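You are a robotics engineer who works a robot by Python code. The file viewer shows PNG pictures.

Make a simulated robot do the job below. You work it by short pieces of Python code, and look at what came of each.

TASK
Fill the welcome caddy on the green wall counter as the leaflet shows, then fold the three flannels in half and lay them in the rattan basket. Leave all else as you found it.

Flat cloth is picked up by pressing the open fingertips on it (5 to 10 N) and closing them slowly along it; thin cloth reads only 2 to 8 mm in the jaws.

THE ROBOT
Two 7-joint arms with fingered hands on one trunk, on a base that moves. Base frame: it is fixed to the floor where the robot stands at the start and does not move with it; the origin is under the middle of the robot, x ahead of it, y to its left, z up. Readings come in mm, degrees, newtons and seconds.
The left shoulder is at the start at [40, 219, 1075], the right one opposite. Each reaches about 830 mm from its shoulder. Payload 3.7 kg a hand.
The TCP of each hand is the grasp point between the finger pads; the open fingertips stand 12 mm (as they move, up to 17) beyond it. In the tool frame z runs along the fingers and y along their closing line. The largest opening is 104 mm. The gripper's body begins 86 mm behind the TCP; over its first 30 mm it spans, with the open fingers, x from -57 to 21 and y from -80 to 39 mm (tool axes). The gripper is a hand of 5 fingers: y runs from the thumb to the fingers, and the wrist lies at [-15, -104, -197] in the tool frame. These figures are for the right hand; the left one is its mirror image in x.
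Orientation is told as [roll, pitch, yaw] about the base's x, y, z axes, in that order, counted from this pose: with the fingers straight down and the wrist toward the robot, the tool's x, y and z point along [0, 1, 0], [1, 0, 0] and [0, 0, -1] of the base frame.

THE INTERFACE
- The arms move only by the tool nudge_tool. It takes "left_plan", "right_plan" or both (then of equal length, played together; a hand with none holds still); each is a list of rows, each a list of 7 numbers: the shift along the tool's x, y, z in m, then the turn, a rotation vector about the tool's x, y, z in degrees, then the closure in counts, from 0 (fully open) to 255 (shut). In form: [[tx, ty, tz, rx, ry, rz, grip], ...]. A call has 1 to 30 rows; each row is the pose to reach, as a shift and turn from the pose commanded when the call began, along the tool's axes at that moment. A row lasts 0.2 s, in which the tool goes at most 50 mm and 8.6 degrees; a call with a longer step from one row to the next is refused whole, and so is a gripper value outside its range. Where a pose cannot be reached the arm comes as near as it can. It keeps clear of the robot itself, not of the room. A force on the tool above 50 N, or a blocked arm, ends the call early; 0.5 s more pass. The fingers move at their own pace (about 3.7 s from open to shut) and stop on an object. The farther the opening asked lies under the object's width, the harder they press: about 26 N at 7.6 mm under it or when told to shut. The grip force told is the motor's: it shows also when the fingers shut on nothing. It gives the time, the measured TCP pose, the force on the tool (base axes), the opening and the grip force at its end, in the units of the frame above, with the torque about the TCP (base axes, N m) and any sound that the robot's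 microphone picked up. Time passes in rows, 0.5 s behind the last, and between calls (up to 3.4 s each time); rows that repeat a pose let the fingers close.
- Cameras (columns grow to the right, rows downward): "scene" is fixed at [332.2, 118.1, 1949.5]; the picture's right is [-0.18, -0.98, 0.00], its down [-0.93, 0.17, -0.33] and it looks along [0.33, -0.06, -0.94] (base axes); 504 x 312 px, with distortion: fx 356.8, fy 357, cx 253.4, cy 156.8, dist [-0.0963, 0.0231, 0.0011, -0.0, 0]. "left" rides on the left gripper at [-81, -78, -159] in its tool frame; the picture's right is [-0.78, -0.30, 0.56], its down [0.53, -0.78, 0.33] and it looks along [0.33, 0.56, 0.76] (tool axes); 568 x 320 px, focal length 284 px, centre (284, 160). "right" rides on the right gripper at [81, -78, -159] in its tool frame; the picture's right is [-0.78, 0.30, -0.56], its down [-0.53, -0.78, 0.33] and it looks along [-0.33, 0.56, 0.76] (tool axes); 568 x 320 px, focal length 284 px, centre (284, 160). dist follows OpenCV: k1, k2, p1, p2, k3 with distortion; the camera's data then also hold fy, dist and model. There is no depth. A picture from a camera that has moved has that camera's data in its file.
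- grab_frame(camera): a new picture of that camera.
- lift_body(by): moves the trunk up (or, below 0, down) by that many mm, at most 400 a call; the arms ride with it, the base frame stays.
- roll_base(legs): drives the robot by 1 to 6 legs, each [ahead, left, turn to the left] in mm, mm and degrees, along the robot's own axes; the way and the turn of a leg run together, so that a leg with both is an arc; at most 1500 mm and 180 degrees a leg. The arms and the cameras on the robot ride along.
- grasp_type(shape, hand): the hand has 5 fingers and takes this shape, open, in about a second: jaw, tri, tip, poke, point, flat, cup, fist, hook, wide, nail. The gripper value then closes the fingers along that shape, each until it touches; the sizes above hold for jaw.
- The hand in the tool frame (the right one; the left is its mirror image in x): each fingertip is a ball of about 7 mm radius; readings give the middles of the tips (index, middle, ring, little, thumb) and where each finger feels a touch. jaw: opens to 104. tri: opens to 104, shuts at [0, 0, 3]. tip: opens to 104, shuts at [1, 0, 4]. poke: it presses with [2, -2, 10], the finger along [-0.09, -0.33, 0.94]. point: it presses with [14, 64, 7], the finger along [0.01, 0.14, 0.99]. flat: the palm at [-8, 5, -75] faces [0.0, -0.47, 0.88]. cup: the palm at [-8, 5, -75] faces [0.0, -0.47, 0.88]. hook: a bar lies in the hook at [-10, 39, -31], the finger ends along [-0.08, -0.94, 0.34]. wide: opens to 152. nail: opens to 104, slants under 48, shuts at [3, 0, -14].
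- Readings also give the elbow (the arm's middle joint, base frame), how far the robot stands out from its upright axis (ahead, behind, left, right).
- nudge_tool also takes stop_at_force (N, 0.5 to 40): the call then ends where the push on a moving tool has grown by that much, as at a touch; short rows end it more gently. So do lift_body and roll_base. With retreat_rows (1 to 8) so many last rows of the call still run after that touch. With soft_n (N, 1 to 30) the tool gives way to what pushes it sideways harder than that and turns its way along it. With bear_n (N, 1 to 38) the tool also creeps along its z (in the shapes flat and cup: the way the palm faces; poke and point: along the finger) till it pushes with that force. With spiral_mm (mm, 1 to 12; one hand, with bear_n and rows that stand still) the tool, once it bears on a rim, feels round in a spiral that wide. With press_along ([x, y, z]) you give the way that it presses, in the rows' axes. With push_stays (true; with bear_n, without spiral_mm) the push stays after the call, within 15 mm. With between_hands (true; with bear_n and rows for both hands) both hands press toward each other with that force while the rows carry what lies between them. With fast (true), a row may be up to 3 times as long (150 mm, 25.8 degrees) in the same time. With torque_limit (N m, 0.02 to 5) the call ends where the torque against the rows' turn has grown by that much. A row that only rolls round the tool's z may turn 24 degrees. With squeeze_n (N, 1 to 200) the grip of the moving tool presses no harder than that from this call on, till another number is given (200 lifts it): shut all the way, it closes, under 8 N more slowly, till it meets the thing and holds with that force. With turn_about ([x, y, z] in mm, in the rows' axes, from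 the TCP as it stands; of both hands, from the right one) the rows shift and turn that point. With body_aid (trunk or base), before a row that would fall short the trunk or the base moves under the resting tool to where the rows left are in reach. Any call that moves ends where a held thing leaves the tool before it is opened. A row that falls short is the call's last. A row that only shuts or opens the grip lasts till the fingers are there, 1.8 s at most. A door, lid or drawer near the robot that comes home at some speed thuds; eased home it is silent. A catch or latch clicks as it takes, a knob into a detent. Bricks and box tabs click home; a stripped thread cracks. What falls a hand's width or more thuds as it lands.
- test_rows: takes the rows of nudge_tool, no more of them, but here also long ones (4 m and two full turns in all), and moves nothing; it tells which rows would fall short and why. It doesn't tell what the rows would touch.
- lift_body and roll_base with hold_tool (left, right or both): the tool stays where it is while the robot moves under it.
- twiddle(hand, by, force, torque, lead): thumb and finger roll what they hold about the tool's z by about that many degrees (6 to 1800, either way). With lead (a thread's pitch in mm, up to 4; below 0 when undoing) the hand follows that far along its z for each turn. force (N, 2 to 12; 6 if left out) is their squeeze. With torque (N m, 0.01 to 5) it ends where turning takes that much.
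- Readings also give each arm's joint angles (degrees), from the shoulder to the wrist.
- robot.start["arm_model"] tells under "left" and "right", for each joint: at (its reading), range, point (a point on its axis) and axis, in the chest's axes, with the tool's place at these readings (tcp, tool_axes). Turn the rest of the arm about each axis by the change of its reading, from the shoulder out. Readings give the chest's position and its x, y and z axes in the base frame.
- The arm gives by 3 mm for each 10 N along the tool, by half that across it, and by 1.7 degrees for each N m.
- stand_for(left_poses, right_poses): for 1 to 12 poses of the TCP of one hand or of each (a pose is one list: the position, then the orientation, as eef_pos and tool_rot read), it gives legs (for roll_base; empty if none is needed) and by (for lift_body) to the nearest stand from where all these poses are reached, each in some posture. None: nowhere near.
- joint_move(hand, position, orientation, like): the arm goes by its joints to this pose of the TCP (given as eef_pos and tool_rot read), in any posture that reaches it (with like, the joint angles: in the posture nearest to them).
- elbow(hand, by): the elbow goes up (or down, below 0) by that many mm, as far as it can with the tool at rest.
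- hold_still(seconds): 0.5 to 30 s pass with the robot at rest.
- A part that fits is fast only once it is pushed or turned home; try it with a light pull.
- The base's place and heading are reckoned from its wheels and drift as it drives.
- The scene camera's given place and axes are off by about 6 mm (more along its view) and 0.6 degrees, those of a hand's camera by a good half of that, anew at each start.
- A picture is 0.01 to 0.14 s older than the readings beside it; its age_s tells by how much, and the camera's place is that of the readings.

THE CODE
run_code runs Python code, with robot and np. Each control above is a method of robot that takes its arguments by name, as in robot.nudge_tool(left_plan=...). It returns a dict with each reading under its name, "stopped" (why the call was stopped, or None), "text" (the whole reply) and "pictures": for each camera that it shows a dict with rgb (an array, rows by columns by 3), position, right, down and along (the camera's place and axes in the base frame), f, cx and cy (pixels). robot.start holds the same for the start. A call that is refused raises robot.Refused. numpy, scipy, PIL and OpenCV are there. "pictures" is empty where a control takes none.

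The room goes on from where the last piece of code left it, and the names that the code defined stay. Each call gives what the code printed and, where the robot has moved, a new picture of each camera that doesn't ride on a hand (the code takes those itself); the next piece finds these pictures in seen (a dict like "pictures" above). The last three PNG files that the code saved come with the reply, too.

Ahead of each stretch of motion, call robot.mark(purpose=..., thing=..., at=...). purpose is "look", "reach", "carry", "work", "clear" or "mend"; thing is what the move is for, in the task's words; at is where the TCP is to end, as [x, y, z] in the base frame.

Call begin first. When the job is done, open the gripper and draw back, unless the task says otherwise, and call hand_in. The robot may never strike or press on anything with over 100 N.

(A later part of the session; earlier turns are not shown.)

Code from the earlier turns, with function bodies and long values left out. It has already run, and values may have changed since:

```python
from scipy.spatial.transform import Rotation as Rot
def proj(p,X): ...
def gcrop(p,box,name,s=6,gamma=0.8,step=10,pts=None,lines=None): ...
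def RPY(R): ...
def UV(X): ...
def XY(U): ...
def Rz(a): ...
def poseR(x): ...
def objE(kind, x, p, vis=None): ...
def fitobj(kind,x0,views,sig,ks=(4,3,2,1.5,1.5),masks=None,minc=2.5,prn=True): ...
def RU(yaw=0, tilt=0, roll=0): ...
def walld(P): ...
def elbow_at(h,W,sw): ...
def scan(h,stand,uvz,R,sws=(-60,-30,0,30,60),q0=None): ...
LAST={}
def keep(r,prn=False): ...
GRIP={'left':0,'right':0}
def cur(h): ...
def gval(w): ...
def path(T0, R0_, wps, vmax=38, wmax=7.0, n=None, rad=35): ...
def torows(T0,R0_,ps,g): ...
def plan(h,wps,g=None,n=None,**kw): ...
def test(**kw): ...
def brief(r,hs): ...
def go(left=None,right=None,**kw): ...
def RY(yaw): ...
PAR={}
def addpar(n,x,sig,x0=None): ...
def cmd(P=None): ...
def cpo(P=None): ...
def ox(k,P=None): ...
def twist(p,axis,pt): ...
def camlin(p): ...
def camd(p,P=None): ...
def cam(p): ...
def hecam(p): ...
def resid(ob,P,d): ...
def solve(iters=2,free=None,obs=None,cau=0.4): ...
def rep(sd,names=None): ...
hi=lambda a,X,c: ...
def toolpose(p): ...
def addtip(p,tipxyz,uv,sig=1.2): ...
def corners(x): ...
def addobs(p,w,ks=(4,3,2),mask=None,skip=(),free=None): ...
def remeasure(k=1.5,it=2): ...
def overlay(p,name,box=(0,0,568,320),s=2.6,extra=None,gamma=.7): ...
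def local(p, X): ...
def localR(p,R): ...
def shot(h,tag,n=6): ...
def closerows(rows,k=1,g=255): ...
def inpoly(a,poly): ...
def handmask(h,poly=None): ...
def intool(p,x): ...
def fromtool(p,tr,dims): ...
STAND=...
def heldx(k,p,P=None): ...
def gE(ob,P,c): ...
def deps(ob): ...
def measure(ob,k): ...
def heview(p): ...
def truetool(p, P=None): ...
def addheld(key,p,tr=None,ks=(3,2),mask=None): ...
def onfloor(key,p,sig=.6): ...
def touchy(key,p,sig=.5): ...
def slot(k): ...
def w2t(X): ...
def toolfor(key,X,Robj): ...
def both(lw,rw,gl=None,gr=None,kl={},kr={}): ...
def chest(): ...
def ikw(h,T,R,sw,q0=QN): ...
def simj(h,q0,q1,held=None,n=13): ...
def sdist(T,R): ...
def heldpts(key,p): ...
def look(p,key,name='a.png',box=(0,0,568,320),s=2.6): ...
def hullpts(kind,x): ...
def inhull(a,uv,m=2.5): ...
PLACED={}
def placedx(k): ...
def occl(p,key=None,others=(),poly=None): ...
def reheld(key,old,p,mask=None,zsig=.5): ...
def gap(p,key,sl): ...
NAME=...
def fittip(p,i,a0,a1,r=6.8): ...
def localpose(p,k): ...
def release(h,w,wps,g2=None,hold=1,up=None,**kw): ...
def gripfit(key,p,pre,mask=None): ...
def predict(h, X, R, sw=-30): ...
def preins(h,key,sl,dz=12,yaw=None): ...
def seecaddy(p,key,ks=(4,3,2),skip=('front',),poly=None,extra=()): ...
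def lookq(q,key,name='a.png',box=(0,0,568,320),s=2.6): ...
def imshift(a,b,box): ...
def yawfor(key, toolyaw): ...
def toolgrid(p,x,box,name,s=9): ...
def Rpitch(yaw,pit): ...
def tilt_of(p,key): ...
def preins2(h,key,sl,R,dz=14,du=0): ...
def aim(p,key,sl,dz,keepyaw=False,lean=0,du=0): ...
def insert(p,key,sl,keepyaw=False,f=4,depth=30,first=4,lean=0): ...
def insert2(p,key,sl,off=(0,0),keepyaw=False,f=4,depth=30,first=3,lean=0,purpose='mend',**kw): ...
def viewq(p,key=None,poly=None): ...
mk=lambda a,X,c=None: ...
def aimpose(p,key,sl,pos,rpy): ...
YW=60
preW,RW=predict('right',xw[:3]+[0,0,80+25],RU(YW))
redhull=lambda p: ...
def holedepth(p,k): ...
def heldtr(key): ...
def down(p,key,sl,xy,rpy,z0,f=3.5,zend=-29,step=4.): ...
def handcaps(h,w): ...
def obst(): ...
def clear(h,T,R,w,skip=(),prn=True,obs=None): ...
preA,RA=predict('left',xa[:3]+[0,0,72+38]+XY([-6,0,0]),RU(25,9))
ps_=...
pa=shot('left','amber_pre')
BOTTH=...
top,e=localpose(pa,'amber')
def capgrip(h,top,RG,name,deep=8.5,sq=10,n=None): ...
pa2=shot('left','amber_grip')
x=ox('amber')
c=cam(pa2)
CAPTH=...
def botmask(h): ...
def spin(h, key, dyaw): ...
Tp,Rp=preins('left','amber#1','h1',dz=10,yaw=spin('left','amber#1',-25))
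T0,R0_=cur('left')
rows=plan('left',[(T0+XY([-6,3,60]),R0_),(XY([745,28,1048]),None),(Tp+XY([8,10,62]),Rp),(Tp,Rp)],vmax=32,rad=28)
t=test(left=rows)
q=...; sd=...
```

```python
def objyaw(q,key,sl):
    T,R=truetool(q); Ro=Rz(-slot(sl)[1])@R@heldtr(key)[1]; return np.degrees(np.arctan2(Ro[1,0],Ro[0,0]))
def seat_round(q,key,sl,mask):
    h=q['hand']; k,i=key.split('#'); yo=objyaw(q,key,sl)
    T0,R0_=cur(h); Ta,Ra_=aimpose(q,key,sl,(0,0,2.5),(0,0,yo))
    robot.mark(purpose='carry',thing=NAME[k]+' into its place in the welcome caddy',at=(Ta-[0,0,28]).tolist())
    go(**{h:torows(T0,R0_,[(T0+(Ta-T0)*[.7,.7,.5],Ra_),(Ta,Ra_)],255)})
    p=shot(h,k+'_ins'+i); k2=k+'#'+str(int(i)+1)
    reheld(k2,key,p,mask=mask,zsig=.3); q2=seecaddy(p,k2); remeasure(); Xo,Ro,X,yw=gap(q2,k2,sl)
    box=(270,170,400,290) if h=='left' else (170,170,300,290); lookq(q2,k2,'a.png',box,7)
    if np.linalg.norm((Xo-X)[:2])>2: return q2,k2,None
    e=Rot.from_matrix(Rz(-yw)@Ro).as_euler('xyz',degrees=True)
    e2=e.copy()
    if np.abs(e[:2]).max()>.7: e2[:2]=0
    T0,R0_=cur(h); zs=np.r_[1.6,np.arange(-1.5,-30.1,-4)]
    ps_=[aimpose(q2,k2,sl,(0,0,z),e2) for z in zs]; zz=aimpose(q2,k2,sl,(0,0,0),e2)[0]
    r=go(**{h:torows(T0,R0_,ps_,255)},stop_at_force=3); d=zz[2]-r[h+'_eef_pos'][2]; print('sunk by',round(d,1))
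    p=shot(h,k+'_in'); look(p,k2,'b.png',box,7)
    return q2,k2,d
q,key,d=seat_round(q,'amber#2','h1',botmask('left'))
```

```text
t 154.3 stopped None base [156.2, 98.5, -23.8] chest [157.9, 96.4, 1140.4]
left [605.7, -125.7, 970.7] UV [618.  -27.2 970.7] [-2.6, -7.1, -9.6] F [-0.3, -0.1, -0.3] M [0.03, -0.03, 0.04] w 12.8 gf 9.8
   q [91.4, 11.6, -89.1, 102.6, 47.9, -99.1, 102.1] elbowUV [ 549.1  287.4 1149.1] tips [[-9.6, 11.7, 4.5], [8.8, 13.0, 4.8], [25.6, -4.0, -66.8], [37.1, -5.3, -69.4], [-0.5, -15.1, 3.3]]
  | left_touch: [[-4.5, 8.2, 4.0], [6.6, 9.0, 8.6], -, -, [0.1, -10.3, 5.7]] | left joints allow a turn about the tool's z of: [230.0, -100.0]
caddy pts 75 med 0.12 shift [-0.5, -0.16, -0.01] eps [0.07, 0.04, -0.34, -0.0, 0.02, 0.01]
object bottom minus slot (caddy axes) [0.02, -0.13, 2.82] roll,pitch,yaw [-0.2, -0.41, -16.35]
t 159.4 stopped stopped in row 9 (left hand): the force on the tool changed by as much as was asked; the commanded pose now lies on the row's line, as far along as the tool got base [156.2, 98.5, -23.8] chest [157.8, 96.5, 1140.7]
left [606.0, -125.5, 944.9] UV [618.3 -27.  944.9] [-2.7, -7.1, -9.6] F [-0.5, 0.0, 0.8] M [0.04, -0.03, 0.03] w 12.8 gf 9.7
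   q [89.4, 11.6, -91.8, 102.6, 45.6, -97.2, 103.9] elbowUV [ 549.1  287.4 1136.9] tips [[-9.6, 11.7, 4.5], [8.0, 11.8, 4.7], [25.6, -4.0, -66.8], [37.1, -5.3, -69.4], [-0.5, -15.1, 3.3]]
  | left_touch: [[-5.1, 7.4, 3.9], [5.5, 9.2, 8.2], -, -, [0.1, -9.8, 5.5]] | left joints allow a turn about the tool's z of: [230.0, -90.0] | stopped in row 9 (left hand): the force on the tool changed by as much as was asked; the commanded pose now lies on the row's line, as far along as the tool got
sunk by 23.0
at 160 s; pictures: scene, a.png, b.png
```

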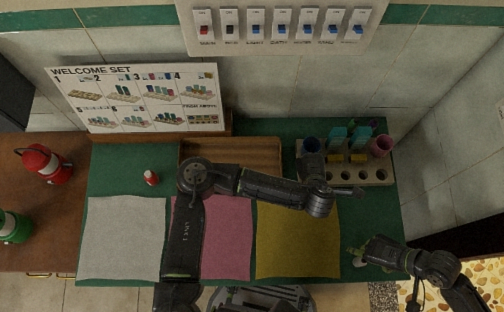

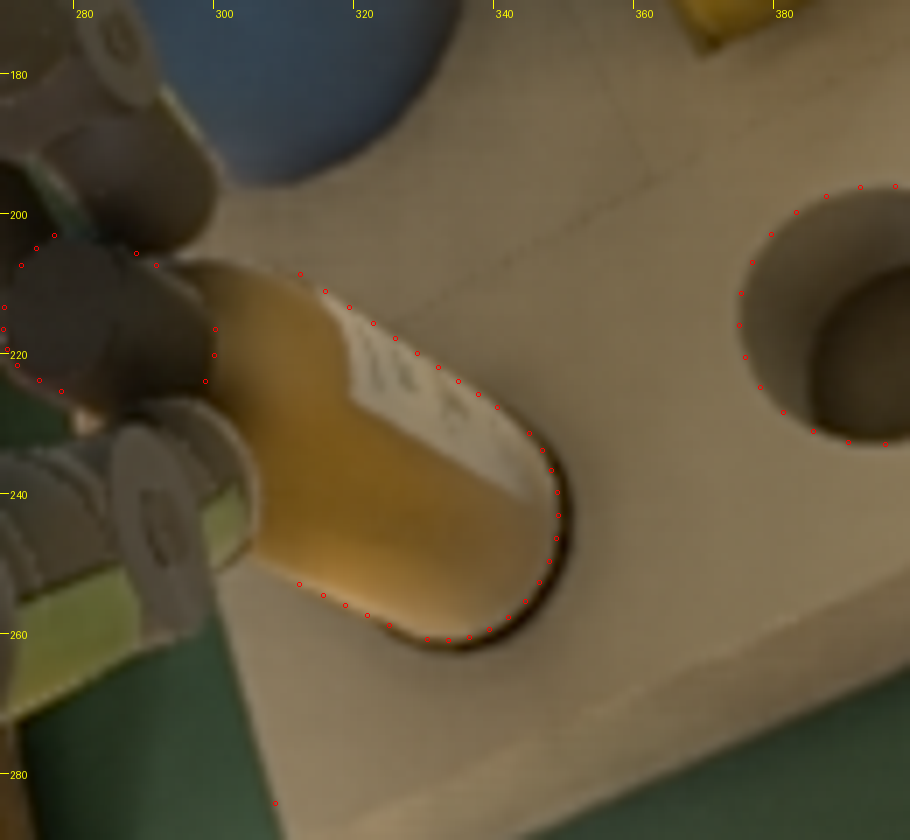

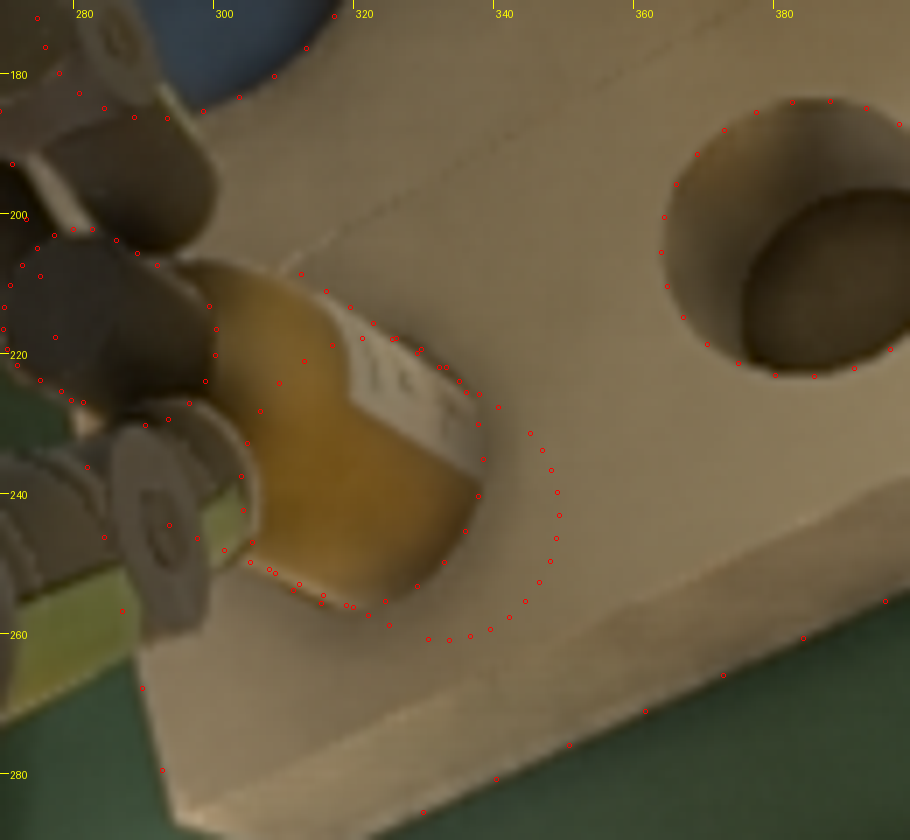

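```python
T0,R0_=cur('left'); xr=ox('red')
preR,RR=predict('left',xr[:3]+[0,0,74+32],RU(-25,0))
rows=release('left',28,[(T0+XY([-2,0,40]),R0_),(T0+XY([-10,90,70]),RU(-5,5)),(preR+XY([0,-50,25]),RR),(preR,RR)],g2=gval(58),up=20,vmax=42)
t=test(left=rows)
if 'fall short' not in t['text']:
    robot.mark(purpose='clear',thing='amber bottle; the hand goes on to wait over the red bottle',at=preR.tolist())
    go(left=rows); PLACED['amber']='h1'
    robot.mark(purpose='reach',thing='white bottle',at=(preW-[0,0,30]).tolist())
    r=keep(robot.grasp_type(shape='tri',hand='right')); GRIP['right']=0
    pw=shot('right','white_pre'); addobs(pw,'white',(2,)); sd=remeasure(); top,e=localpose(pw,'white')
    r=capgrip('right',top,RU(YW),'white bottle',deep=8,n=10)
    pw2=shot('right','white_grip'); gripfit('white#1',pw2,pw,mask=botmask('right')); tilt_of(pw2,'white#1')
    gcrop(pw2,(170,130,350,300),'a.png',6,0.7,pts=heldpts('white#1',pw2))
```

```text
every row is in reach
left fingertips at the last pose, as now bent (base frame): [[703.0, 347.0, 965.0], [714.0, 361.0, 965.0], [710.0, 384.0, 1035.0], [716.0, 394.0, 1039.0], [686.0, 370.0, 966.0]]
t 167.4 stopped None base [156.2, 98.5, -23.8] chest [157.2, 99.2, 1140.0]
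left [698.5, 360.7, 969.1] UV [631.8 467.7 969.1] [-0.2, 0.2, -34.5] F [-0.1, 0.0, 0.0] M [0.01, -0.03, 0.01] w 58.2 gf 0.0
   q [85.9, 100.8, -81.3, 112.8, 91.5, -57.2, 1.9] elbowUV [ 275.4  639.1 1146. ] tips [[-8.9, 36.2, 4.3], [8.9, 36.5, 4.0], [24.3, -6.7, -55.5], [37.0, -7.5, -61.7], [1.2, -37.2, 3.1]]
  | left joints allow a turn about the tool's z of: [170.0, -160.0]
white top [ 336.2 -209.   944. ] UV [ 365.3 -152.6  944. ] rpy [ 0.  -0.3 -0.4] reading-camera offset [-0.4 -0.1 -0.1]
t 173.1 stopped None base [156.2, 98.5, -23.8] chest [157.1, 99.3, 1140.0]
right [336.6, -209.6, 939.7] UV [ 365.8 -153.1  939.7] [-0.2, 0.0, 50.8] F [-0.2, 0.2, 1.2] M [-0.01, -0.07, -0.03] w 12.8 gf 9.9
   q [16.5, 74.2, -10.4, 138.6, 99.1, -71.4, -23.6] elbowUV [  87.8 -405.2 1060. ] tips [[8.9, 13.4, 3.8], [-9.1, 12.4, 3.8], [-25.6, -5.2, -65.3], [-37.4, -6.0, -69.8], [-0.2, -14.6, 2.7]]
  | right_touch: [[6.3, 9.2, 4.7], [-4.8, 8.9, 9.1], -, -, [-0.8, -8.5, 3.6]] | right joints allow a turn about the tool's z of: [10.0, -190.0]
white#1 [1.58, -1.3, 75.98, 1.96, 1.15, -0.0] n 50 med 0.17
white#1 lean (counter axes) [-0.8  2.4  9.2]
at 173 s; pictures: scene, a.png
```

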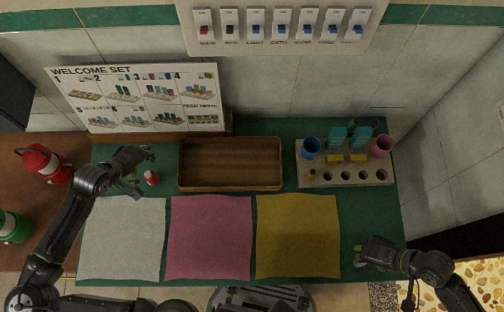

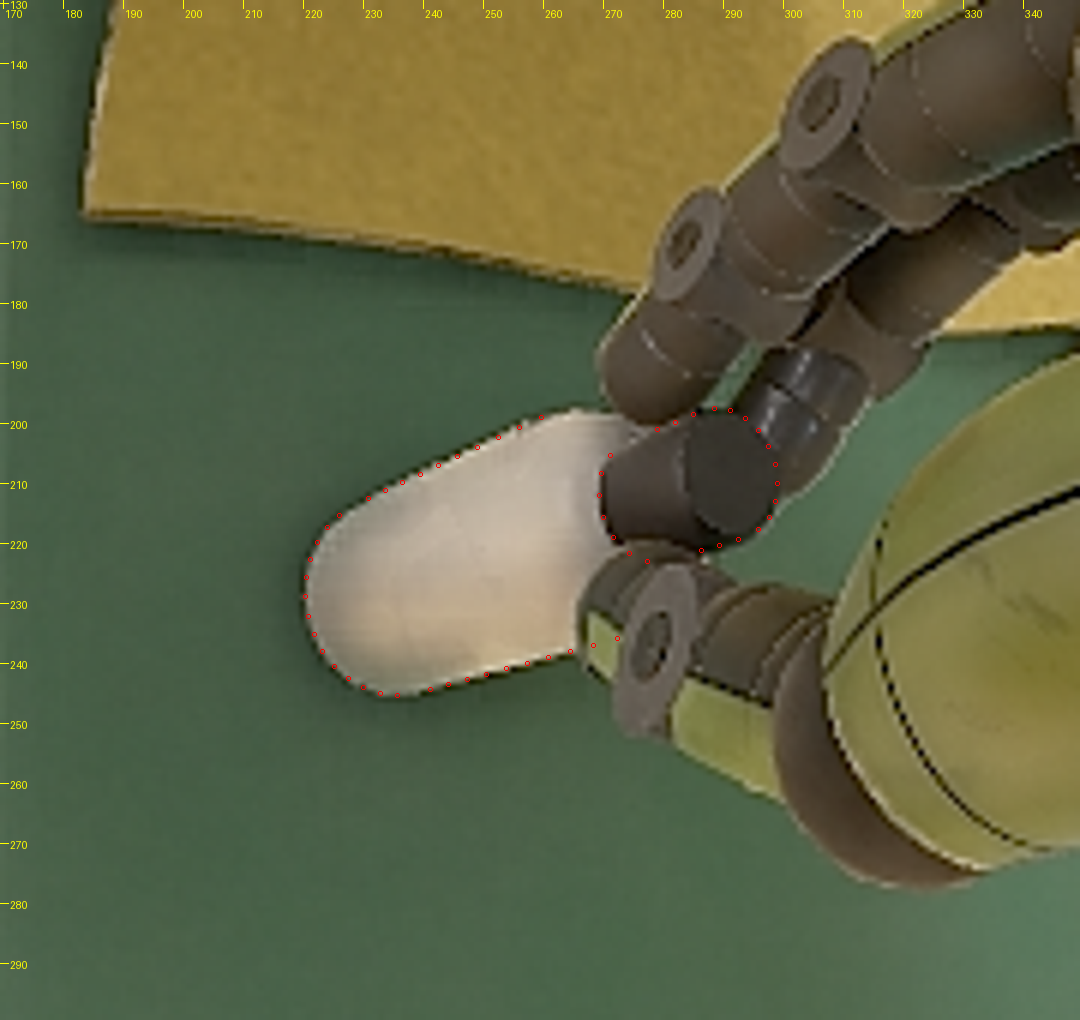

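```python
Tp,Rp=preins('right','white#1','h4',dz=10,yaw=spin('right','white#1',-50)); print(UV(Tp),RPY(Rp))
T0,R0_=cur('right')
rows=plan('right',[(T0+XY([10,-2,50]),R0_),(Tp+XY([-45,3,22]),Rp),(Tp,Rp)],vmax=36)
t=test(right=rows)
if 'fall short' not in t['text']:
    robot.mark(purpose='carry',thing='white bottle to its hole in the welcome caddy',at=Tp.tolist())
    go(right=rows); pw3=shot('right','white_ins')
    reheld('white#2','white#1',pw3,mask=botmask('right'),zsig=1); q=seecaddy(pw3,'white#2')
    sd=remeasure(); sd=remeasure(); rep(sd,['h_white#1','h_white#2'])
    gap(q,'white#2','h4'); lookq(q,'white#2','a.png',(0,60,400,320),3.6)
    c=cam(q); xs=fitobj('bottle',placedx('amber'),[c],[2,2,4,0,.5,.5,0,0,0,0,0],masks=[lambda a,X:X[:,2]>897]); print(xs[:3]-slot('h1')[0])
```

```text
[ 622.4 -193.8  981.9] [-1.4 -2.1  0.5]
every row is in reach
right fingertips at the last pose, as now bent (base frame): [[596.0, -282.0, 977.0], [597.0, -300.0, 977.0], [576.0, -314.0, 1046.0], [576.0, -326.0, 1051.0], [569.0, -291.0, 977.0]]
t 176.0 stopped None base [156.2, 98.5, -23.8] chest [158.7, 99.5, 1140.1]
right [584.5, -291.2, 980.6] UV [ 623.5 -194.   980.6] [-1.1, -1.8, 0.8] F [-0.6, 0.0, -0.3] M [-0.01, -0.08, -0.01] w 13.1 gf 10.2
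   q [59.4, 39.4, -39.3, 102.4, 55.7, -85.9, 17.9] elbowUV [ 292.6 -341.5 1024.8] tips [[8.9, 13.4, 3.8], [-8.5, 12.4, 3.2], [-25.1, -4.2, -66.5], [-36.4, -5.4, -71.0], [-0.2, -14.6, 2.7]]
  | right_touch: [[7.1, 8.9, 5.3], [-5.6, 8.5, 8.2], -, -, [0.2, -8.9, 3.8]] | right joints allow a turn about the tool's z of: [170.0, -120.0]
caddy pts 82 med 0.07 shift [-0.13, -0.04, 0.01] eps [-0.06, 0.1, 0.03, 0.01, -0.01, 0.02]
h_white#1 [1.75, -1.37, 75.86, 1.98, 1.31, -0.0] +- [0.46, 0.37, 0.9, 0.29, 0.29, 0.0]
h_white#2 [5.15, -2.03, 75.41, 2.1, 3.36, 0.0] +- [0.48, 0.41, 1.1, 0.32, 0.33, 0.0]
object bottom minus slot (caddy axes) [-0.34, 3.33, 9.26] roll,pitch,yaw [1.15, 2.16, -40.93]
bottle [613.5, -121.2, 871.9, -9.2, -0.0, -0.2, 14.4, 58.0, 7.4, 66.0, 80.6] UV [625.  -21.5 871.9] n [34] med 0.25 sd [0.7, 0.5, 1.1, 0.4, 0.4]
[ -0.3   0.2 -21.7]
at 176 s; pictures: scene, a.png
```

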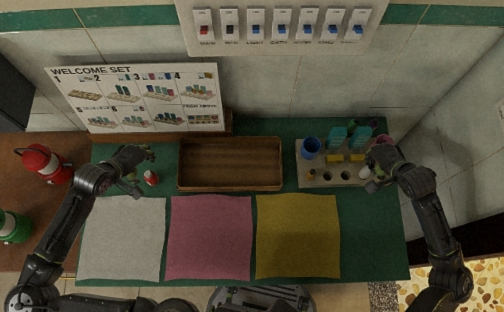

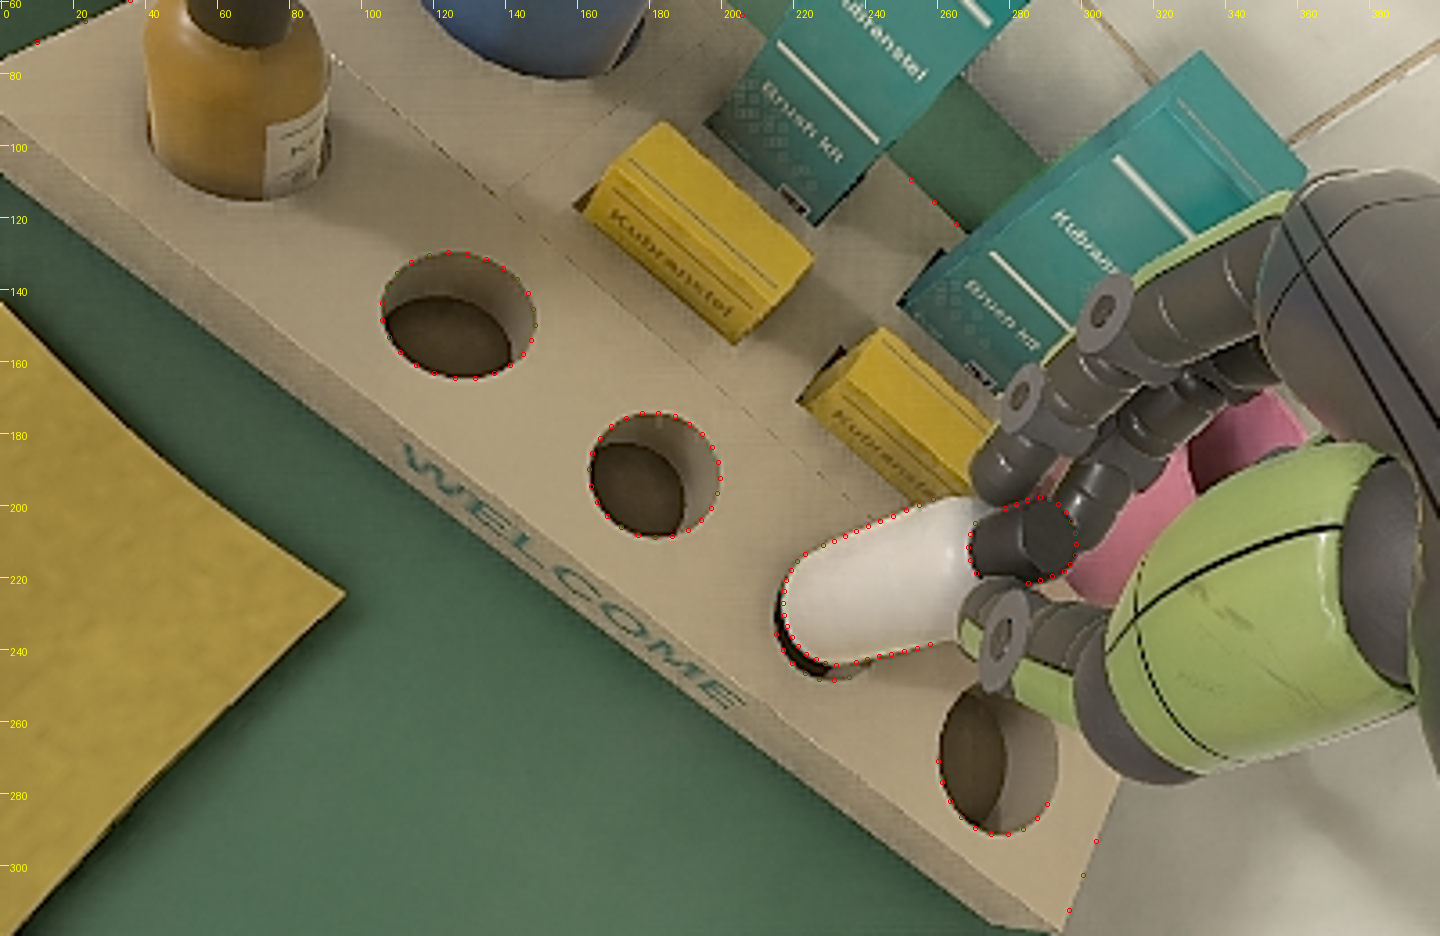

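```python
import inspect
def seat_round(q,key,sl,mask,f=4.5):
    h=q['hand']; k,i=key.split('#'); yo=objyaw(q,key,sl)
    T0,R0_=cur(h); Ta,Ra_=aimpose(q,key,sl,(0,0,3.0),(0,0,yo))
    robot.mark(purpose='carry',thing=NAME[k]+' into its place in the welcome caddy',at=(Ta-[0,0,28]).tolist())
    go(**{h:torows(T0,R0_,[(T0+(Ta-T0)*[.7,.7,.5],Ra_),(Ta,Ra_)],255)})
    p=shot(h,k+'_ins'+i); k2=k+'#'+str(int(i)+1)
    reheld(k2,key,p,mask=mask,zsig=.3); q2=seecaddy(p,k2); remeasure(); Xo,Ro,X,yw=gap(q2,k2,sl)
    box=(270,170,400,290) if h=='left' else (170,170,300,290); lookq(q2,k2,'a.png',box,7)
    if np.linalg.norm((Xo-X)[:2])>2: return q2,k2,None
    e=Rot.from_matrix(Rz(-yw)@Ro).as_euler('xyz',degrees=True); e2=e.copy()
    if np.abs(e[:2]).max()>.7: e2[:2]=0
    T0,R0_=cur(h); zs=np.r_[2.2,np.arange(-1.5,-30.1,-4)]
    ps_=[aimpose(q2,k2,sl,(0,0,z),e2) for z in zs]; zz=aimpose(q2,k2,sl,(0,0,0),e2)[0]
    r=go(**{h:torows(T0,R0_,ps_,255)},stop_at_force=f); d=zz[2]-r[h+'_eef_pos'][2]; print('sunk by',round(d,1))
    p=shot(h,k+'_in'); look(p,k2,'b.png',box,7)
    return q2,k2,d
q,key,d=seat_round(q,'white#2','h4',botmask('right'))
```

```text
t 177.6 stopped None base [156.2, 98.5, -23.8] chest [158.6, 99.5, 1140.1]
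right [582.8, -291.1, 974.6] UV [ 621.8 -194.2  974.6] [-3.7, -2.6, 0.8] F [-0.1, 0.7, -0.6] M [-0.1, -0.04, -0.05] w 13.1 gf 9.6
   q [58.5, 39.9, -40.4, 104.6, 52.9, -85.4, 18.5] elbowUV [ 288.6 -343.3 1022.2] tips [[8.9, 13.4, 3.8], [-8.5, 12.4, 3.2], [-25.1, -4.2, -66.5], [-36.4, -5.4, -71.0], [-0.2, -14.6, 2.7]]
  | right_touch: [[6.4, 8.7, 5.1], [-4.3, 8.8, 8.3], -, -, [0.5, -8.4, 4.4]] | right joints allow a turn about the tool's z of: [170.0, -170.0]
caddy pts 72 med 0.11 shift [-0.13, 0.14, 0.0] eps [-0.09, 0.01, -0.07, 0.01, -0.02, 0.01]
object bottom minus slot (caddy axes) [-0.62, 0.58, 3.2] roll,pitch,yaw [0.34, -0.15, -40.98]
t 180.1 stopped stopped in row 9 (right hand): the force on the tool changed by as much as was asked; the commanded pose now lies on the row's line, as far along as the tool got base [156.2, 98.5, -23.8] chest [158.5, 99.7, 1140.1]
right [582.8, -291.3, 947.9] UV [ 621.9 -194.4  947.9] [-3.8, -2.6, 0.8] F [-0.3, 0.6, 1.3] M [-0.06, -0.03, -0.03] w 13.4 gf 9.8
   q [55.1, 40.3, -41.1, 104.7, 50.9, -82.1, 18.3] elbowUV [ 279.3 -342.7 1009.9] tips [[8.9, 13.4, 3.8], [-8.6, 13.1, 3.8], [-25.1, -4.2, -66.5], [-36.4, -5.4, -71.0], [-0.7, -13.6, 3.3]]
  | right_touch: [[5.7, 9.0, 5.1], [-5.3, 9.0, 8.1], -, -, [-1.5, -9.1, 3.6]] | right joints allow a turn about the tool's z of: [160.0, -170.0] | stopped in row 9 (right hand): the force on the tool changed by as much as was asked; the commanded pose now lies on the row's line, as far along as the tool got
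sunk by 23.5
at 180 s; pictures: scene, a.png, b.png
```

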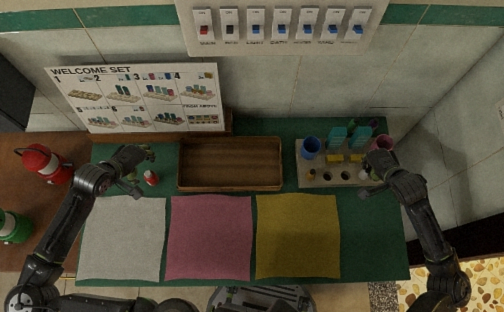

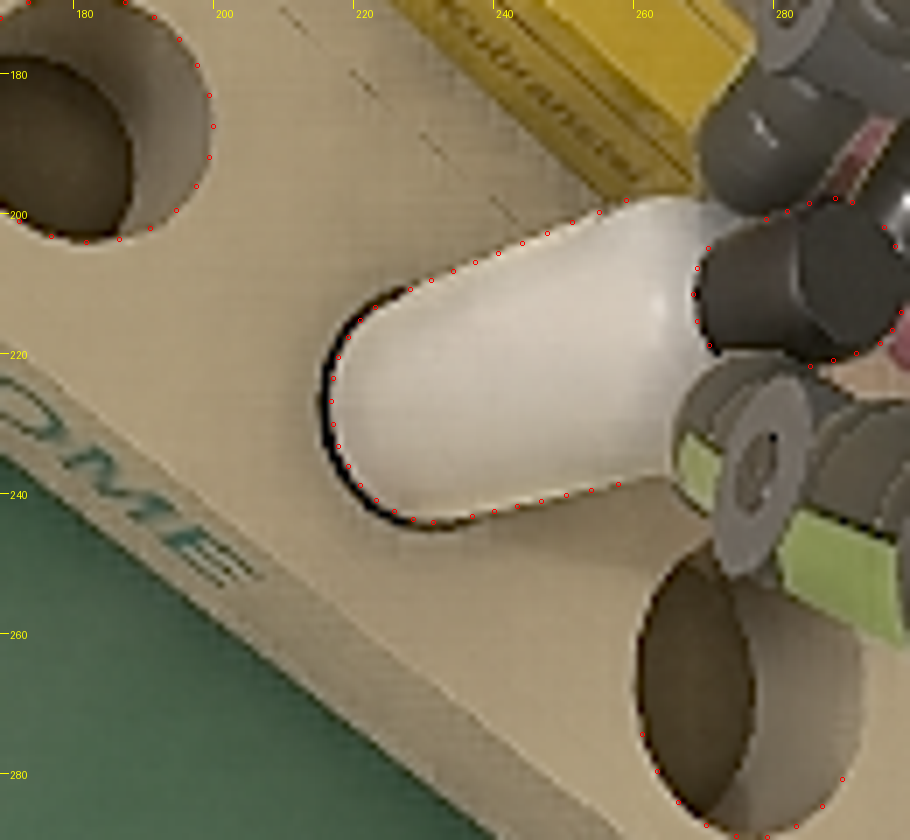

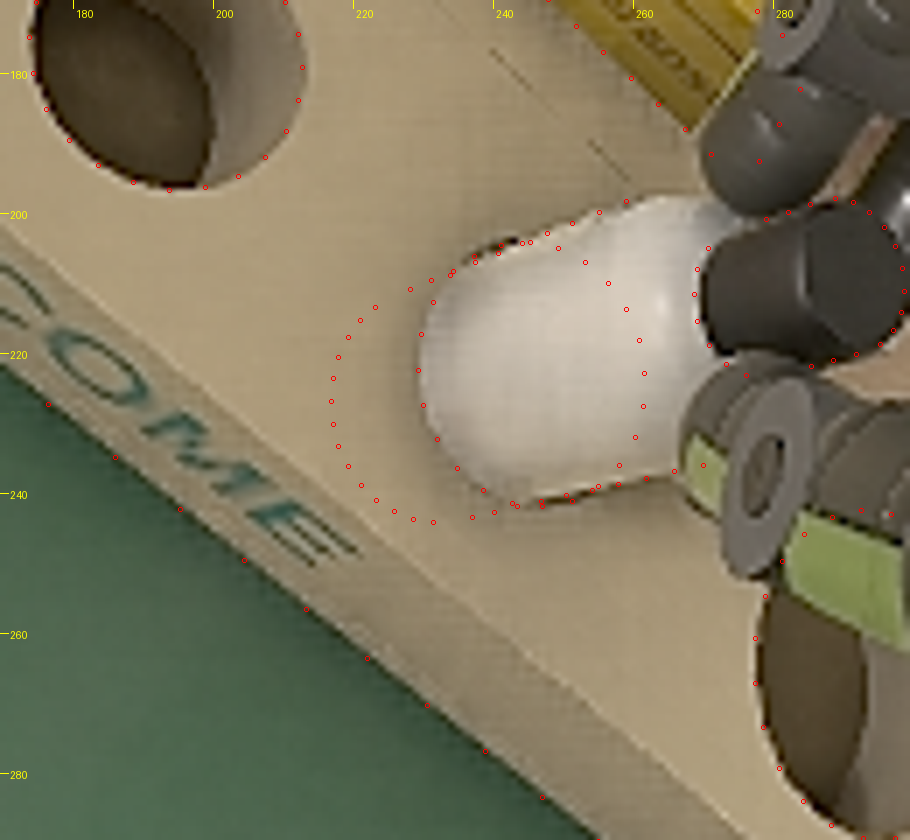

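```python
PLACED['white']='h4'
def t2w(X):
    b=PAR['base%d'%STAND]; B=np.array(LAST['chest position']); return B+np.array([b[0],b[1],0])+Rz(b[2])@(np.array(X)-B)
def rowposes(h,rows):
    T0,R0_=cur(h); return [(T0+R0_@np.array(r[:3])*1000,R0_@Rot.from_rotvec(np.radians(r[3:6])).as_matrix()) for r in rows]
def pathclear(h,rows,w=30,skip=(),held=None):
    best={}
    for i,(T,R) in enumerate(rowposes(h,rows)):
        for k,v in clear(h,t2w(T),R,w,skip):
            if v<best.get(k,(1e9,))[0]: best[k]=(v,i)
    print('hand clearance',sorted(best.items(),key=lambda a:a[1])[:4])
T0,R0_=cur('right'); xp=ox('purple')
prePu,RPu=predict('right',xp[:3]+[0,0,72+36]+XY([-5,0,0]),RU(-30,5))
rows=release('right',29,[(T0+XY([-2,0,45]),R0_),(XY([690,-250,1045]),RU(-15,4)),(prePu+XY([-12,-5,45]),RPu),(prePu,RPu)],vmax=32,rad=28)
t=test(right=rows); pathclear('right',rows,skip=('white',))
G=predict('right',xp[:3]+[0,0,76],RPu)[0]
t2=test(right=plan('right',[(XY([690,-250,1045]),RU(-15,4)),(prePu,RPu),(G,RPu),(G+XY([-12,-5,105]),RPu),(XY([690,-255,1050]),RU(-20,4))]))
if 'fall short' not in t['text']+t2['text']:
    robot.mark(purpose='reach',thing='purple bottle (after letting go of the white one)',at=G.tolist())
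    go(right=rows)
    pu=shot('right','purple_pre'); c=cam(pu); gcrop(pu,(0,0,568,320),'a.png',2.6,0.7,step=20,pts=np.vstack([proj(c,objE('bottle',ox(k),c)[0]) for k in('purple','green')]))
```

```text
every row is in reach
right fingertips at the last pose, as now bent (base frame): [[752.0, -371.0, 968.0], [741.0, -385.0, 967.0], [712.0, -386.0, 1035.0], [703.0, -394.0, 1039.0], [725.0, -362.0, 966.0]]
hand clearance [('wall', (12.8, 11)), ('tealR', (20.8, 11)), ('purple', (22.2, 11)), ('soapR', (26.2, 0))]
every row is in reach
right fingertips at the last pose, as now bent (base frame): [[657.0, -361.0, 1046.0], [648.0, -377.0, 1046.0], [620.0, -382.0, 1114.0], [613.0, -392.0, 1119.0], [628.0, -357.0, 1045.0]]
t 183.6 stopped None base [156.1, 98.5, -23.8] chest [159.3, 99.4, 1139.9]
right [736.2, -369.7, 970.5] UV [ 785.8 -247.2  970.5] [2.3, -4.5, -39.5] F [-0.6, 0.0, 0.0] M [-0.01, -0.09, 0.04] w 30.7 gf 0.1
   q [73.6, 16.2, -45.7, 56.0, 27.3, -77.5, 40.6] elbowUV [ 393.9 -248.3 1067. ] tips [[8.5, 22.3, 3.9], [-7.8, 21.3, 4.5], [-25.4, -6.9, -56.3], [-37.5, -7.6, -62.5], [0.5, -22.9, 2.6]]
  | right joints allow a turn about the tool's z of: [40.0, -60.0]
at 184 s; pictures: scene, a.png
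```

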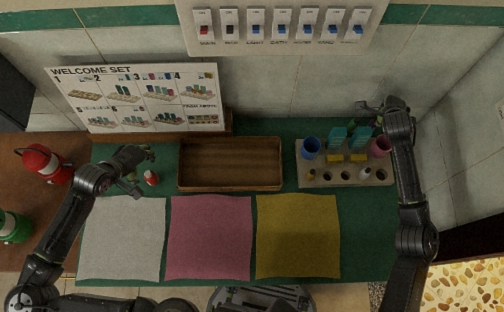

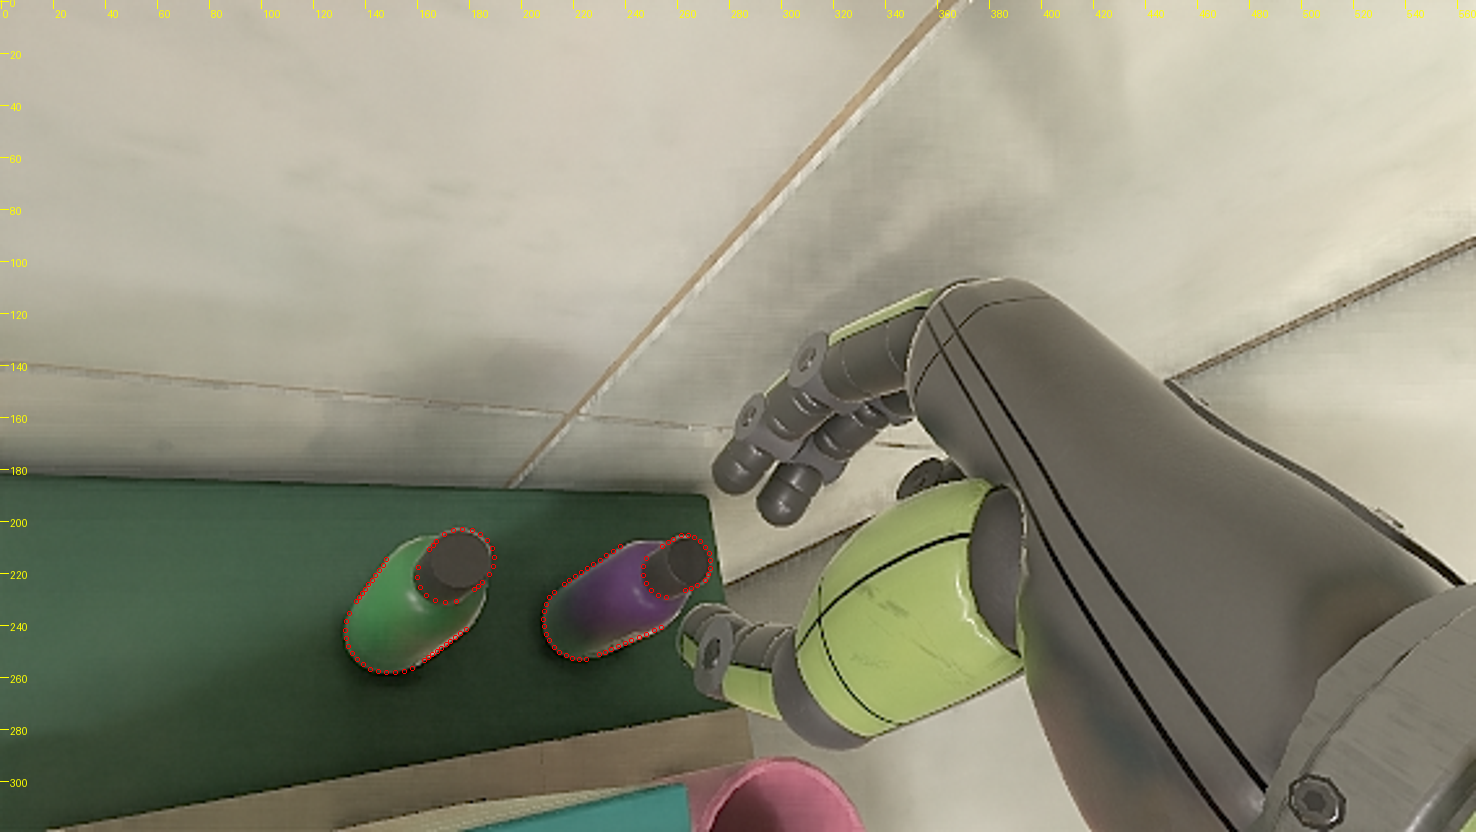

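```python
addobs(pu,'purple',(2,),mask=handmask('right',BOTTH)); addobs(pu,'green',(2,)); sd=remeasure(); top,e=localpose(pu,'purple')
r=capgrip('right',top,RPu,'purple bottle',deep=7.5)
pu2=shot('right','purple_grip'); gripfit('purple#1',pu2,pu,mask=botmask('right')); tilt_of(pu2,'purple#1')
gcrop(pu2,(170,130,350,300),'b.png',6,0.7,pts=heldpts('purple#1',pu2))
if r and 8<r['right_grip_width']<17 and r['right_gripper_force']>4:
    Tp,Rp=preins('right','purple#1','h3',dz=10,yaw=spin('right','purple#1',8)); print(UV(Tp),RPY(Rp))
    T0,R0_=cur('right')
    rows=plan('right',[(T0+XY([-4,-2,60]),R0_),(XY([765,-254,1052]),None),(XY([680,-235,1052]),Rp),(Tp+XY([3,-8,62]),Rp),(Tp,Rp)],vmax=32,rad=25)
    t=test(right=rows); pathclear('right',rows,15,skip=('purple',))
    if 'fall short' not in t['text']:
        robot.mark(purpose='carry',thing='purple bottle to its hole in the welcome caddy',at=Tp.tolist())
        go(right=rows); pu3=shot('right','purple_ins')
        reheld('purple#2','purple#1',pu3,mask=botmask('right'),zsig=1); q=seecaddy(pu3,'purple#2')
        sd=remeasure(); sd=remeasure(); rep(sd,['h_purple#1','h_purple#2'])
        gap(q,'purple#2','h3'); lookq(q,'purple#2','a.png',(0,60,400,320),3.6)
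```

```text
purple top [ 740.6 -369.6  943.5] UV [ 790.2 -246.5  943.5] rpy [-0.1 -0.  -0.2] reading-camera offset [-0.2 -0.2 -0.1]
t 186.4 stopped None base [156.2, 98.5, -23.8] chest [159.2, 99.6, 1139.9]
right [739.2, -369.2, 939.6] UV [ 788.7 -246.3  939.6] [2.7, -4.2, -39.5] F [-0.2, 0.6, 0.9] M [-0.09, -0.05, -0.03] w 13.4 gf 10.3
   q [70.9, 15.7, -45.9, 54.6, 26.3, -74.1, 41.3] elbowUV [ 391.  -244.6 1053. ] tips [[9.3, 12.6, 3.7], [-8.8, 12.1, 3.5], [-25.2, -8.0, -62.6], [-36.3, -7.6, -67.6], [-0.2, -14.8, 3.3]]
  | right_touch: [[7.2, 8.1, 5.1], [-6.0, 10.2, 8.7], -, -, [0.2, -10.5, 3.9]] | right joints allow a turn about the tool's z of: [40.0, -60.0]
purple#1 [-2.61, -5.27, 75.93, 0.18, 0.33, 0.0] n 48 med 0.15
purple#1 lean (counter axes) [ 0.4 -0.   9.2]
[ 623.3 -137.4  982.2] [  2.4  -4.6 -31.7]
every row is in reach
right fingertips at the last pose, as now bent (base frame): [[610.0, -234.0, 979.0], [600.0, -248.0, 978.0], [569.0, -251.0, 1042.0], [563.0, -260.0, 1047.0], [582.0, -227.0, 978.0]]
hand clearance [('wall', (14.0, 0)), ('tealR', (19.6, 0)), ('pink', (32.1, 0)), ('white', (40.0, 12))]
t 189.4 stopped None base [156.2, 98.5, -23.8] chest [158.9, 99.6, 1139.3]
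right [593.8, -234.3, 981.4] UV [ 623.6 -136.3  981.4] [2.3, -4.4, -32.1] F [0.0, 0.5, 0.0] M [-0.06, 0.03, -0.03] w 13.1 gf 9.8
   q [60.6, 27.4, -46.1, 110.2, 31.0, -104.8, 58.0] elbowUV [ 337.3 -293.8 1010.1] tips [[9.2, 11.8, 3.6], [-8.8, 12.1, 3.5], [-25.2, -4.9, -64.8], [-37.4, -6.2, -71.7], [-0.2, -14.8, 3.3]]
  | right_touch: [[6.6, 7.8, 5.6], [-5.2, 9.5, 9.1], -, -, [0.1, -9.1, 3.8]] | right joints allow a turn about the tool's z of: [120.0, -210.0]
caddy pts 46 med 0.12 shift [-0.07, -0.02, 0.02] eps [-0.03, 0.07, 0.05, -0.01, -0.01, -0.01]
h_purple#1 [-2.59, -5.27, 76.06, 0.29, 0.44, -0.0] +- [0.46, 0.36, 0.92, 0.3, 0.28, 0.0]
h_purple#2 [-1.19, -5.89, 76.17, 0.44, 1.54, 0.0] +- [0.51, 0.4, 1.15, 0.34, 0.31, 0.0]
object bottom minus slot (caddy axes) [0.36, 2.62, 9.11] roll,pitch,yaw [0.99, -0.38, 16.69]
at 189 s; pictures: scene, b.png, a.png
```

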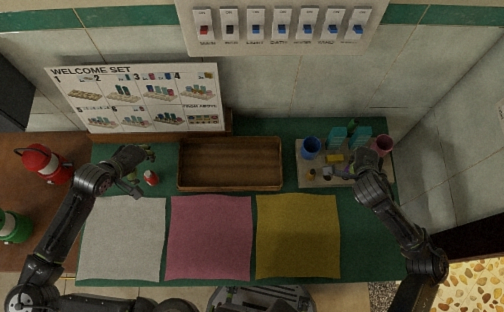

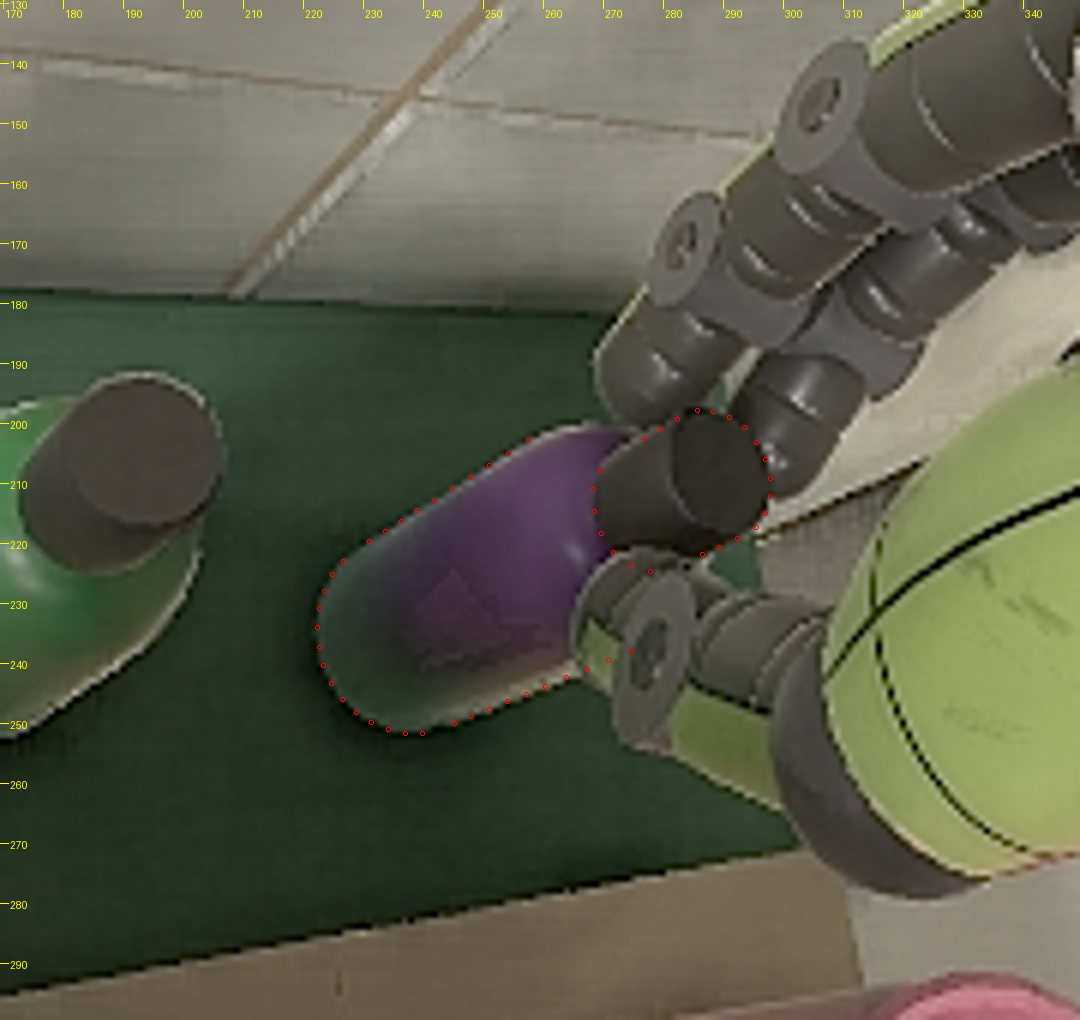

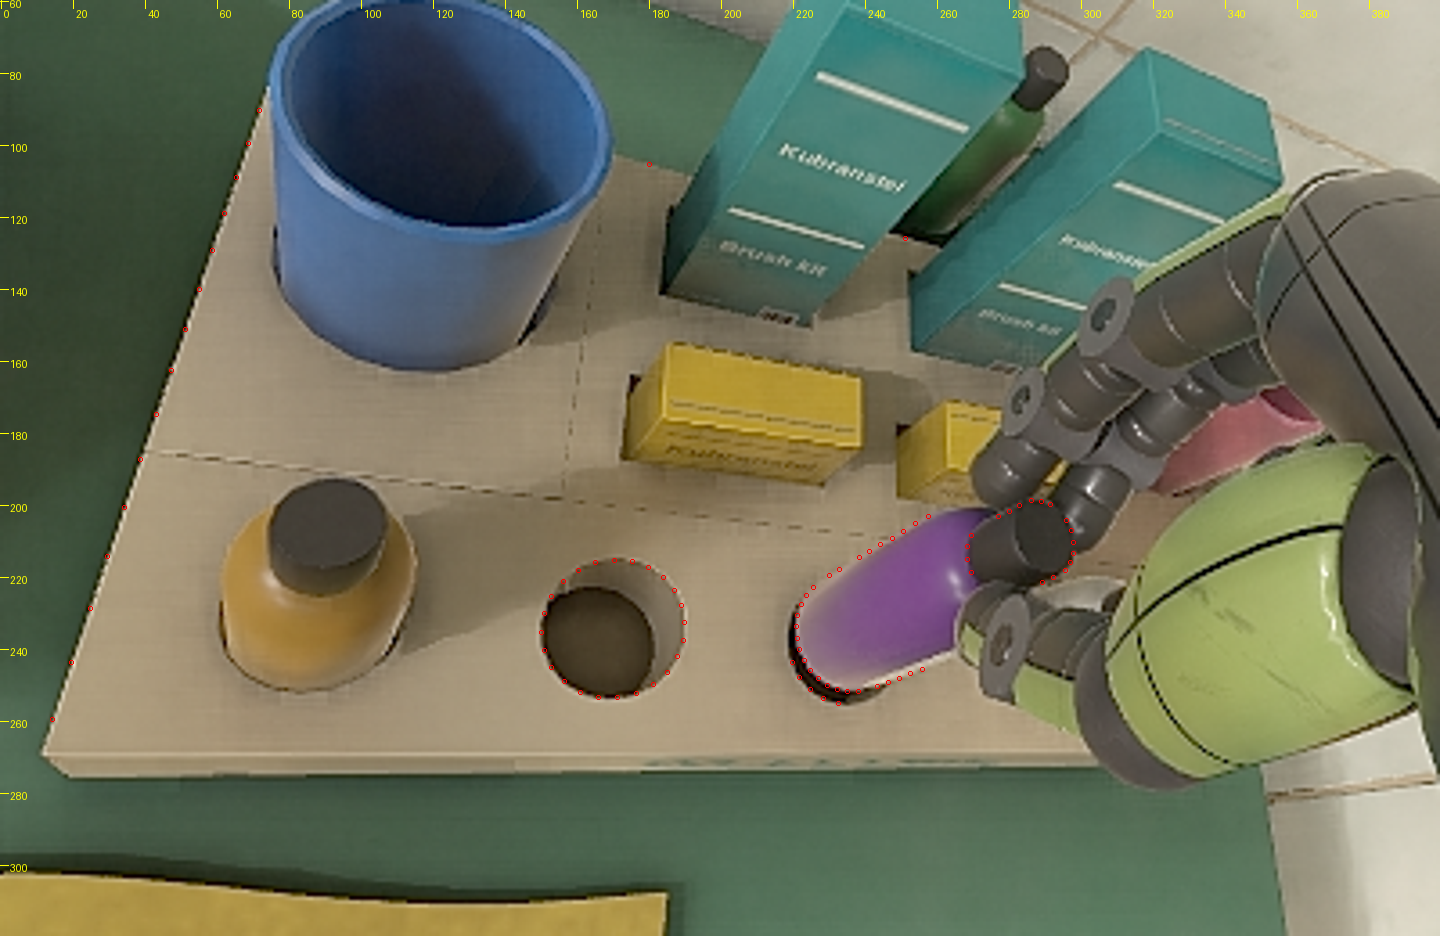

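```python
q,key,d=seat_round(q,'purple#2','h3',botmask('right'))
xg=ox('green')
for yw,tl in [(-40,2),(-45,2),(-45,3),(-50,2)]:
    R=RU(yw,tl); T=xg[:3]+[0,0,73]-R@[0,1,3.5]; print(yw,tl,clear('right',T,R,28,skip=('green','purple')))
```

```text
t 190.3 stopped None base [156.2, 98.5, -23.8] chest [158.9, 99.7, 1139.3]
right [593.6, -235.2, 976.0] UV [ 623.6 -137.3  976. ] [1.3, -4.8, -32.0] F [-0.6, 0.4, -0.7] M [-0.06, -0.1, -0.01] w 12.8 gf 10.5
   q [60.2, 27.6, -46.9, 110.3, 30.0, -104.6, 57.8] elbowUV [ 336.3 -293.8 1008.2] tips [[8.7, 12.9, 3.9], [-8.8, 12.1, 3.5], [-25.2, -4.9, -64.8], [-37.4, -6.2, -71.7], [-0.2, -14.8, 3.3]]
  | right_touch: [[7.4, 8.0, 4.5], [-4.8, 8.9, 9.2], -, -, [-0.3, -10.1, 4.3]] | right joints allow a turn about the tool's z of: [120.0, -210.0]
caddy pts 42 med 0.1 shift [0.18, -0.04, 0.01] eps [0.01, -0.1, 0.04, 0.0, -0.01, -0.0]
object bottom minus slot (caddy axes) [0.8, 0.25, 3.56] roll,pitch,yaw [0.01, -0.29, 16.73]
t 192.8 stopped stopped in row 9 (right hand): the force on the tool changed by as much as was asked; the commanded pose now lies on the row's line, as far along as the tool got base [156.2, 98.5, -23.8] chest [158.5, 100.0, 1140.4]
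right [593.1, -235.9, 948.5] UV [ 623.2 -138.   948.5] [1.2, -4.8, -32.0] F [-0.8, 0.7, 1.5] M [-0.06, -0.06, -0.01] w 12.8 gf 10.2
   q [57.1, 28.9, -48.9, 110.5, 28.1, -101.0, 59.0] elbowUV [ 324.8 -297.8  996.9] tips [[8.7, 12.9, 3.9], [-8.8, 12.1, 3.5], [-25.2, -4.9, -64.8], [-37.4, -6.2, -71.7], [-0.2, -14.8, 3.3]]
  | right_touch: [[7.1, 8.5, 4.7], [-5.3, 9.4, 8.3], -, -, [0.6, -9.6, 3.8]] | right joints allow a turn about the tool's z of: [110.0, -220.0] | stopped in row 9 (right hand): the force on the tool changed by as much as was asked; the commanded pose now lies on the row's line, as far along as the tool got
sunk by 23.9
-40 2 [('tealR', 10.0), ('wall', 10.4), ('tealL', 22.7)]
-45 2 [('wall', 11.5), ('tealR', 12.1), ('tealL', 22.7)]
-45 3 [('tealR', 11.0), ('wall', 12.2), ('tealL', 21.4)]
-50 2 [('tealR', 10.0), ('wall', 12.8), ('tealL', 23.2)]
at 193 s; pictures: scene, a.png, b.png
```

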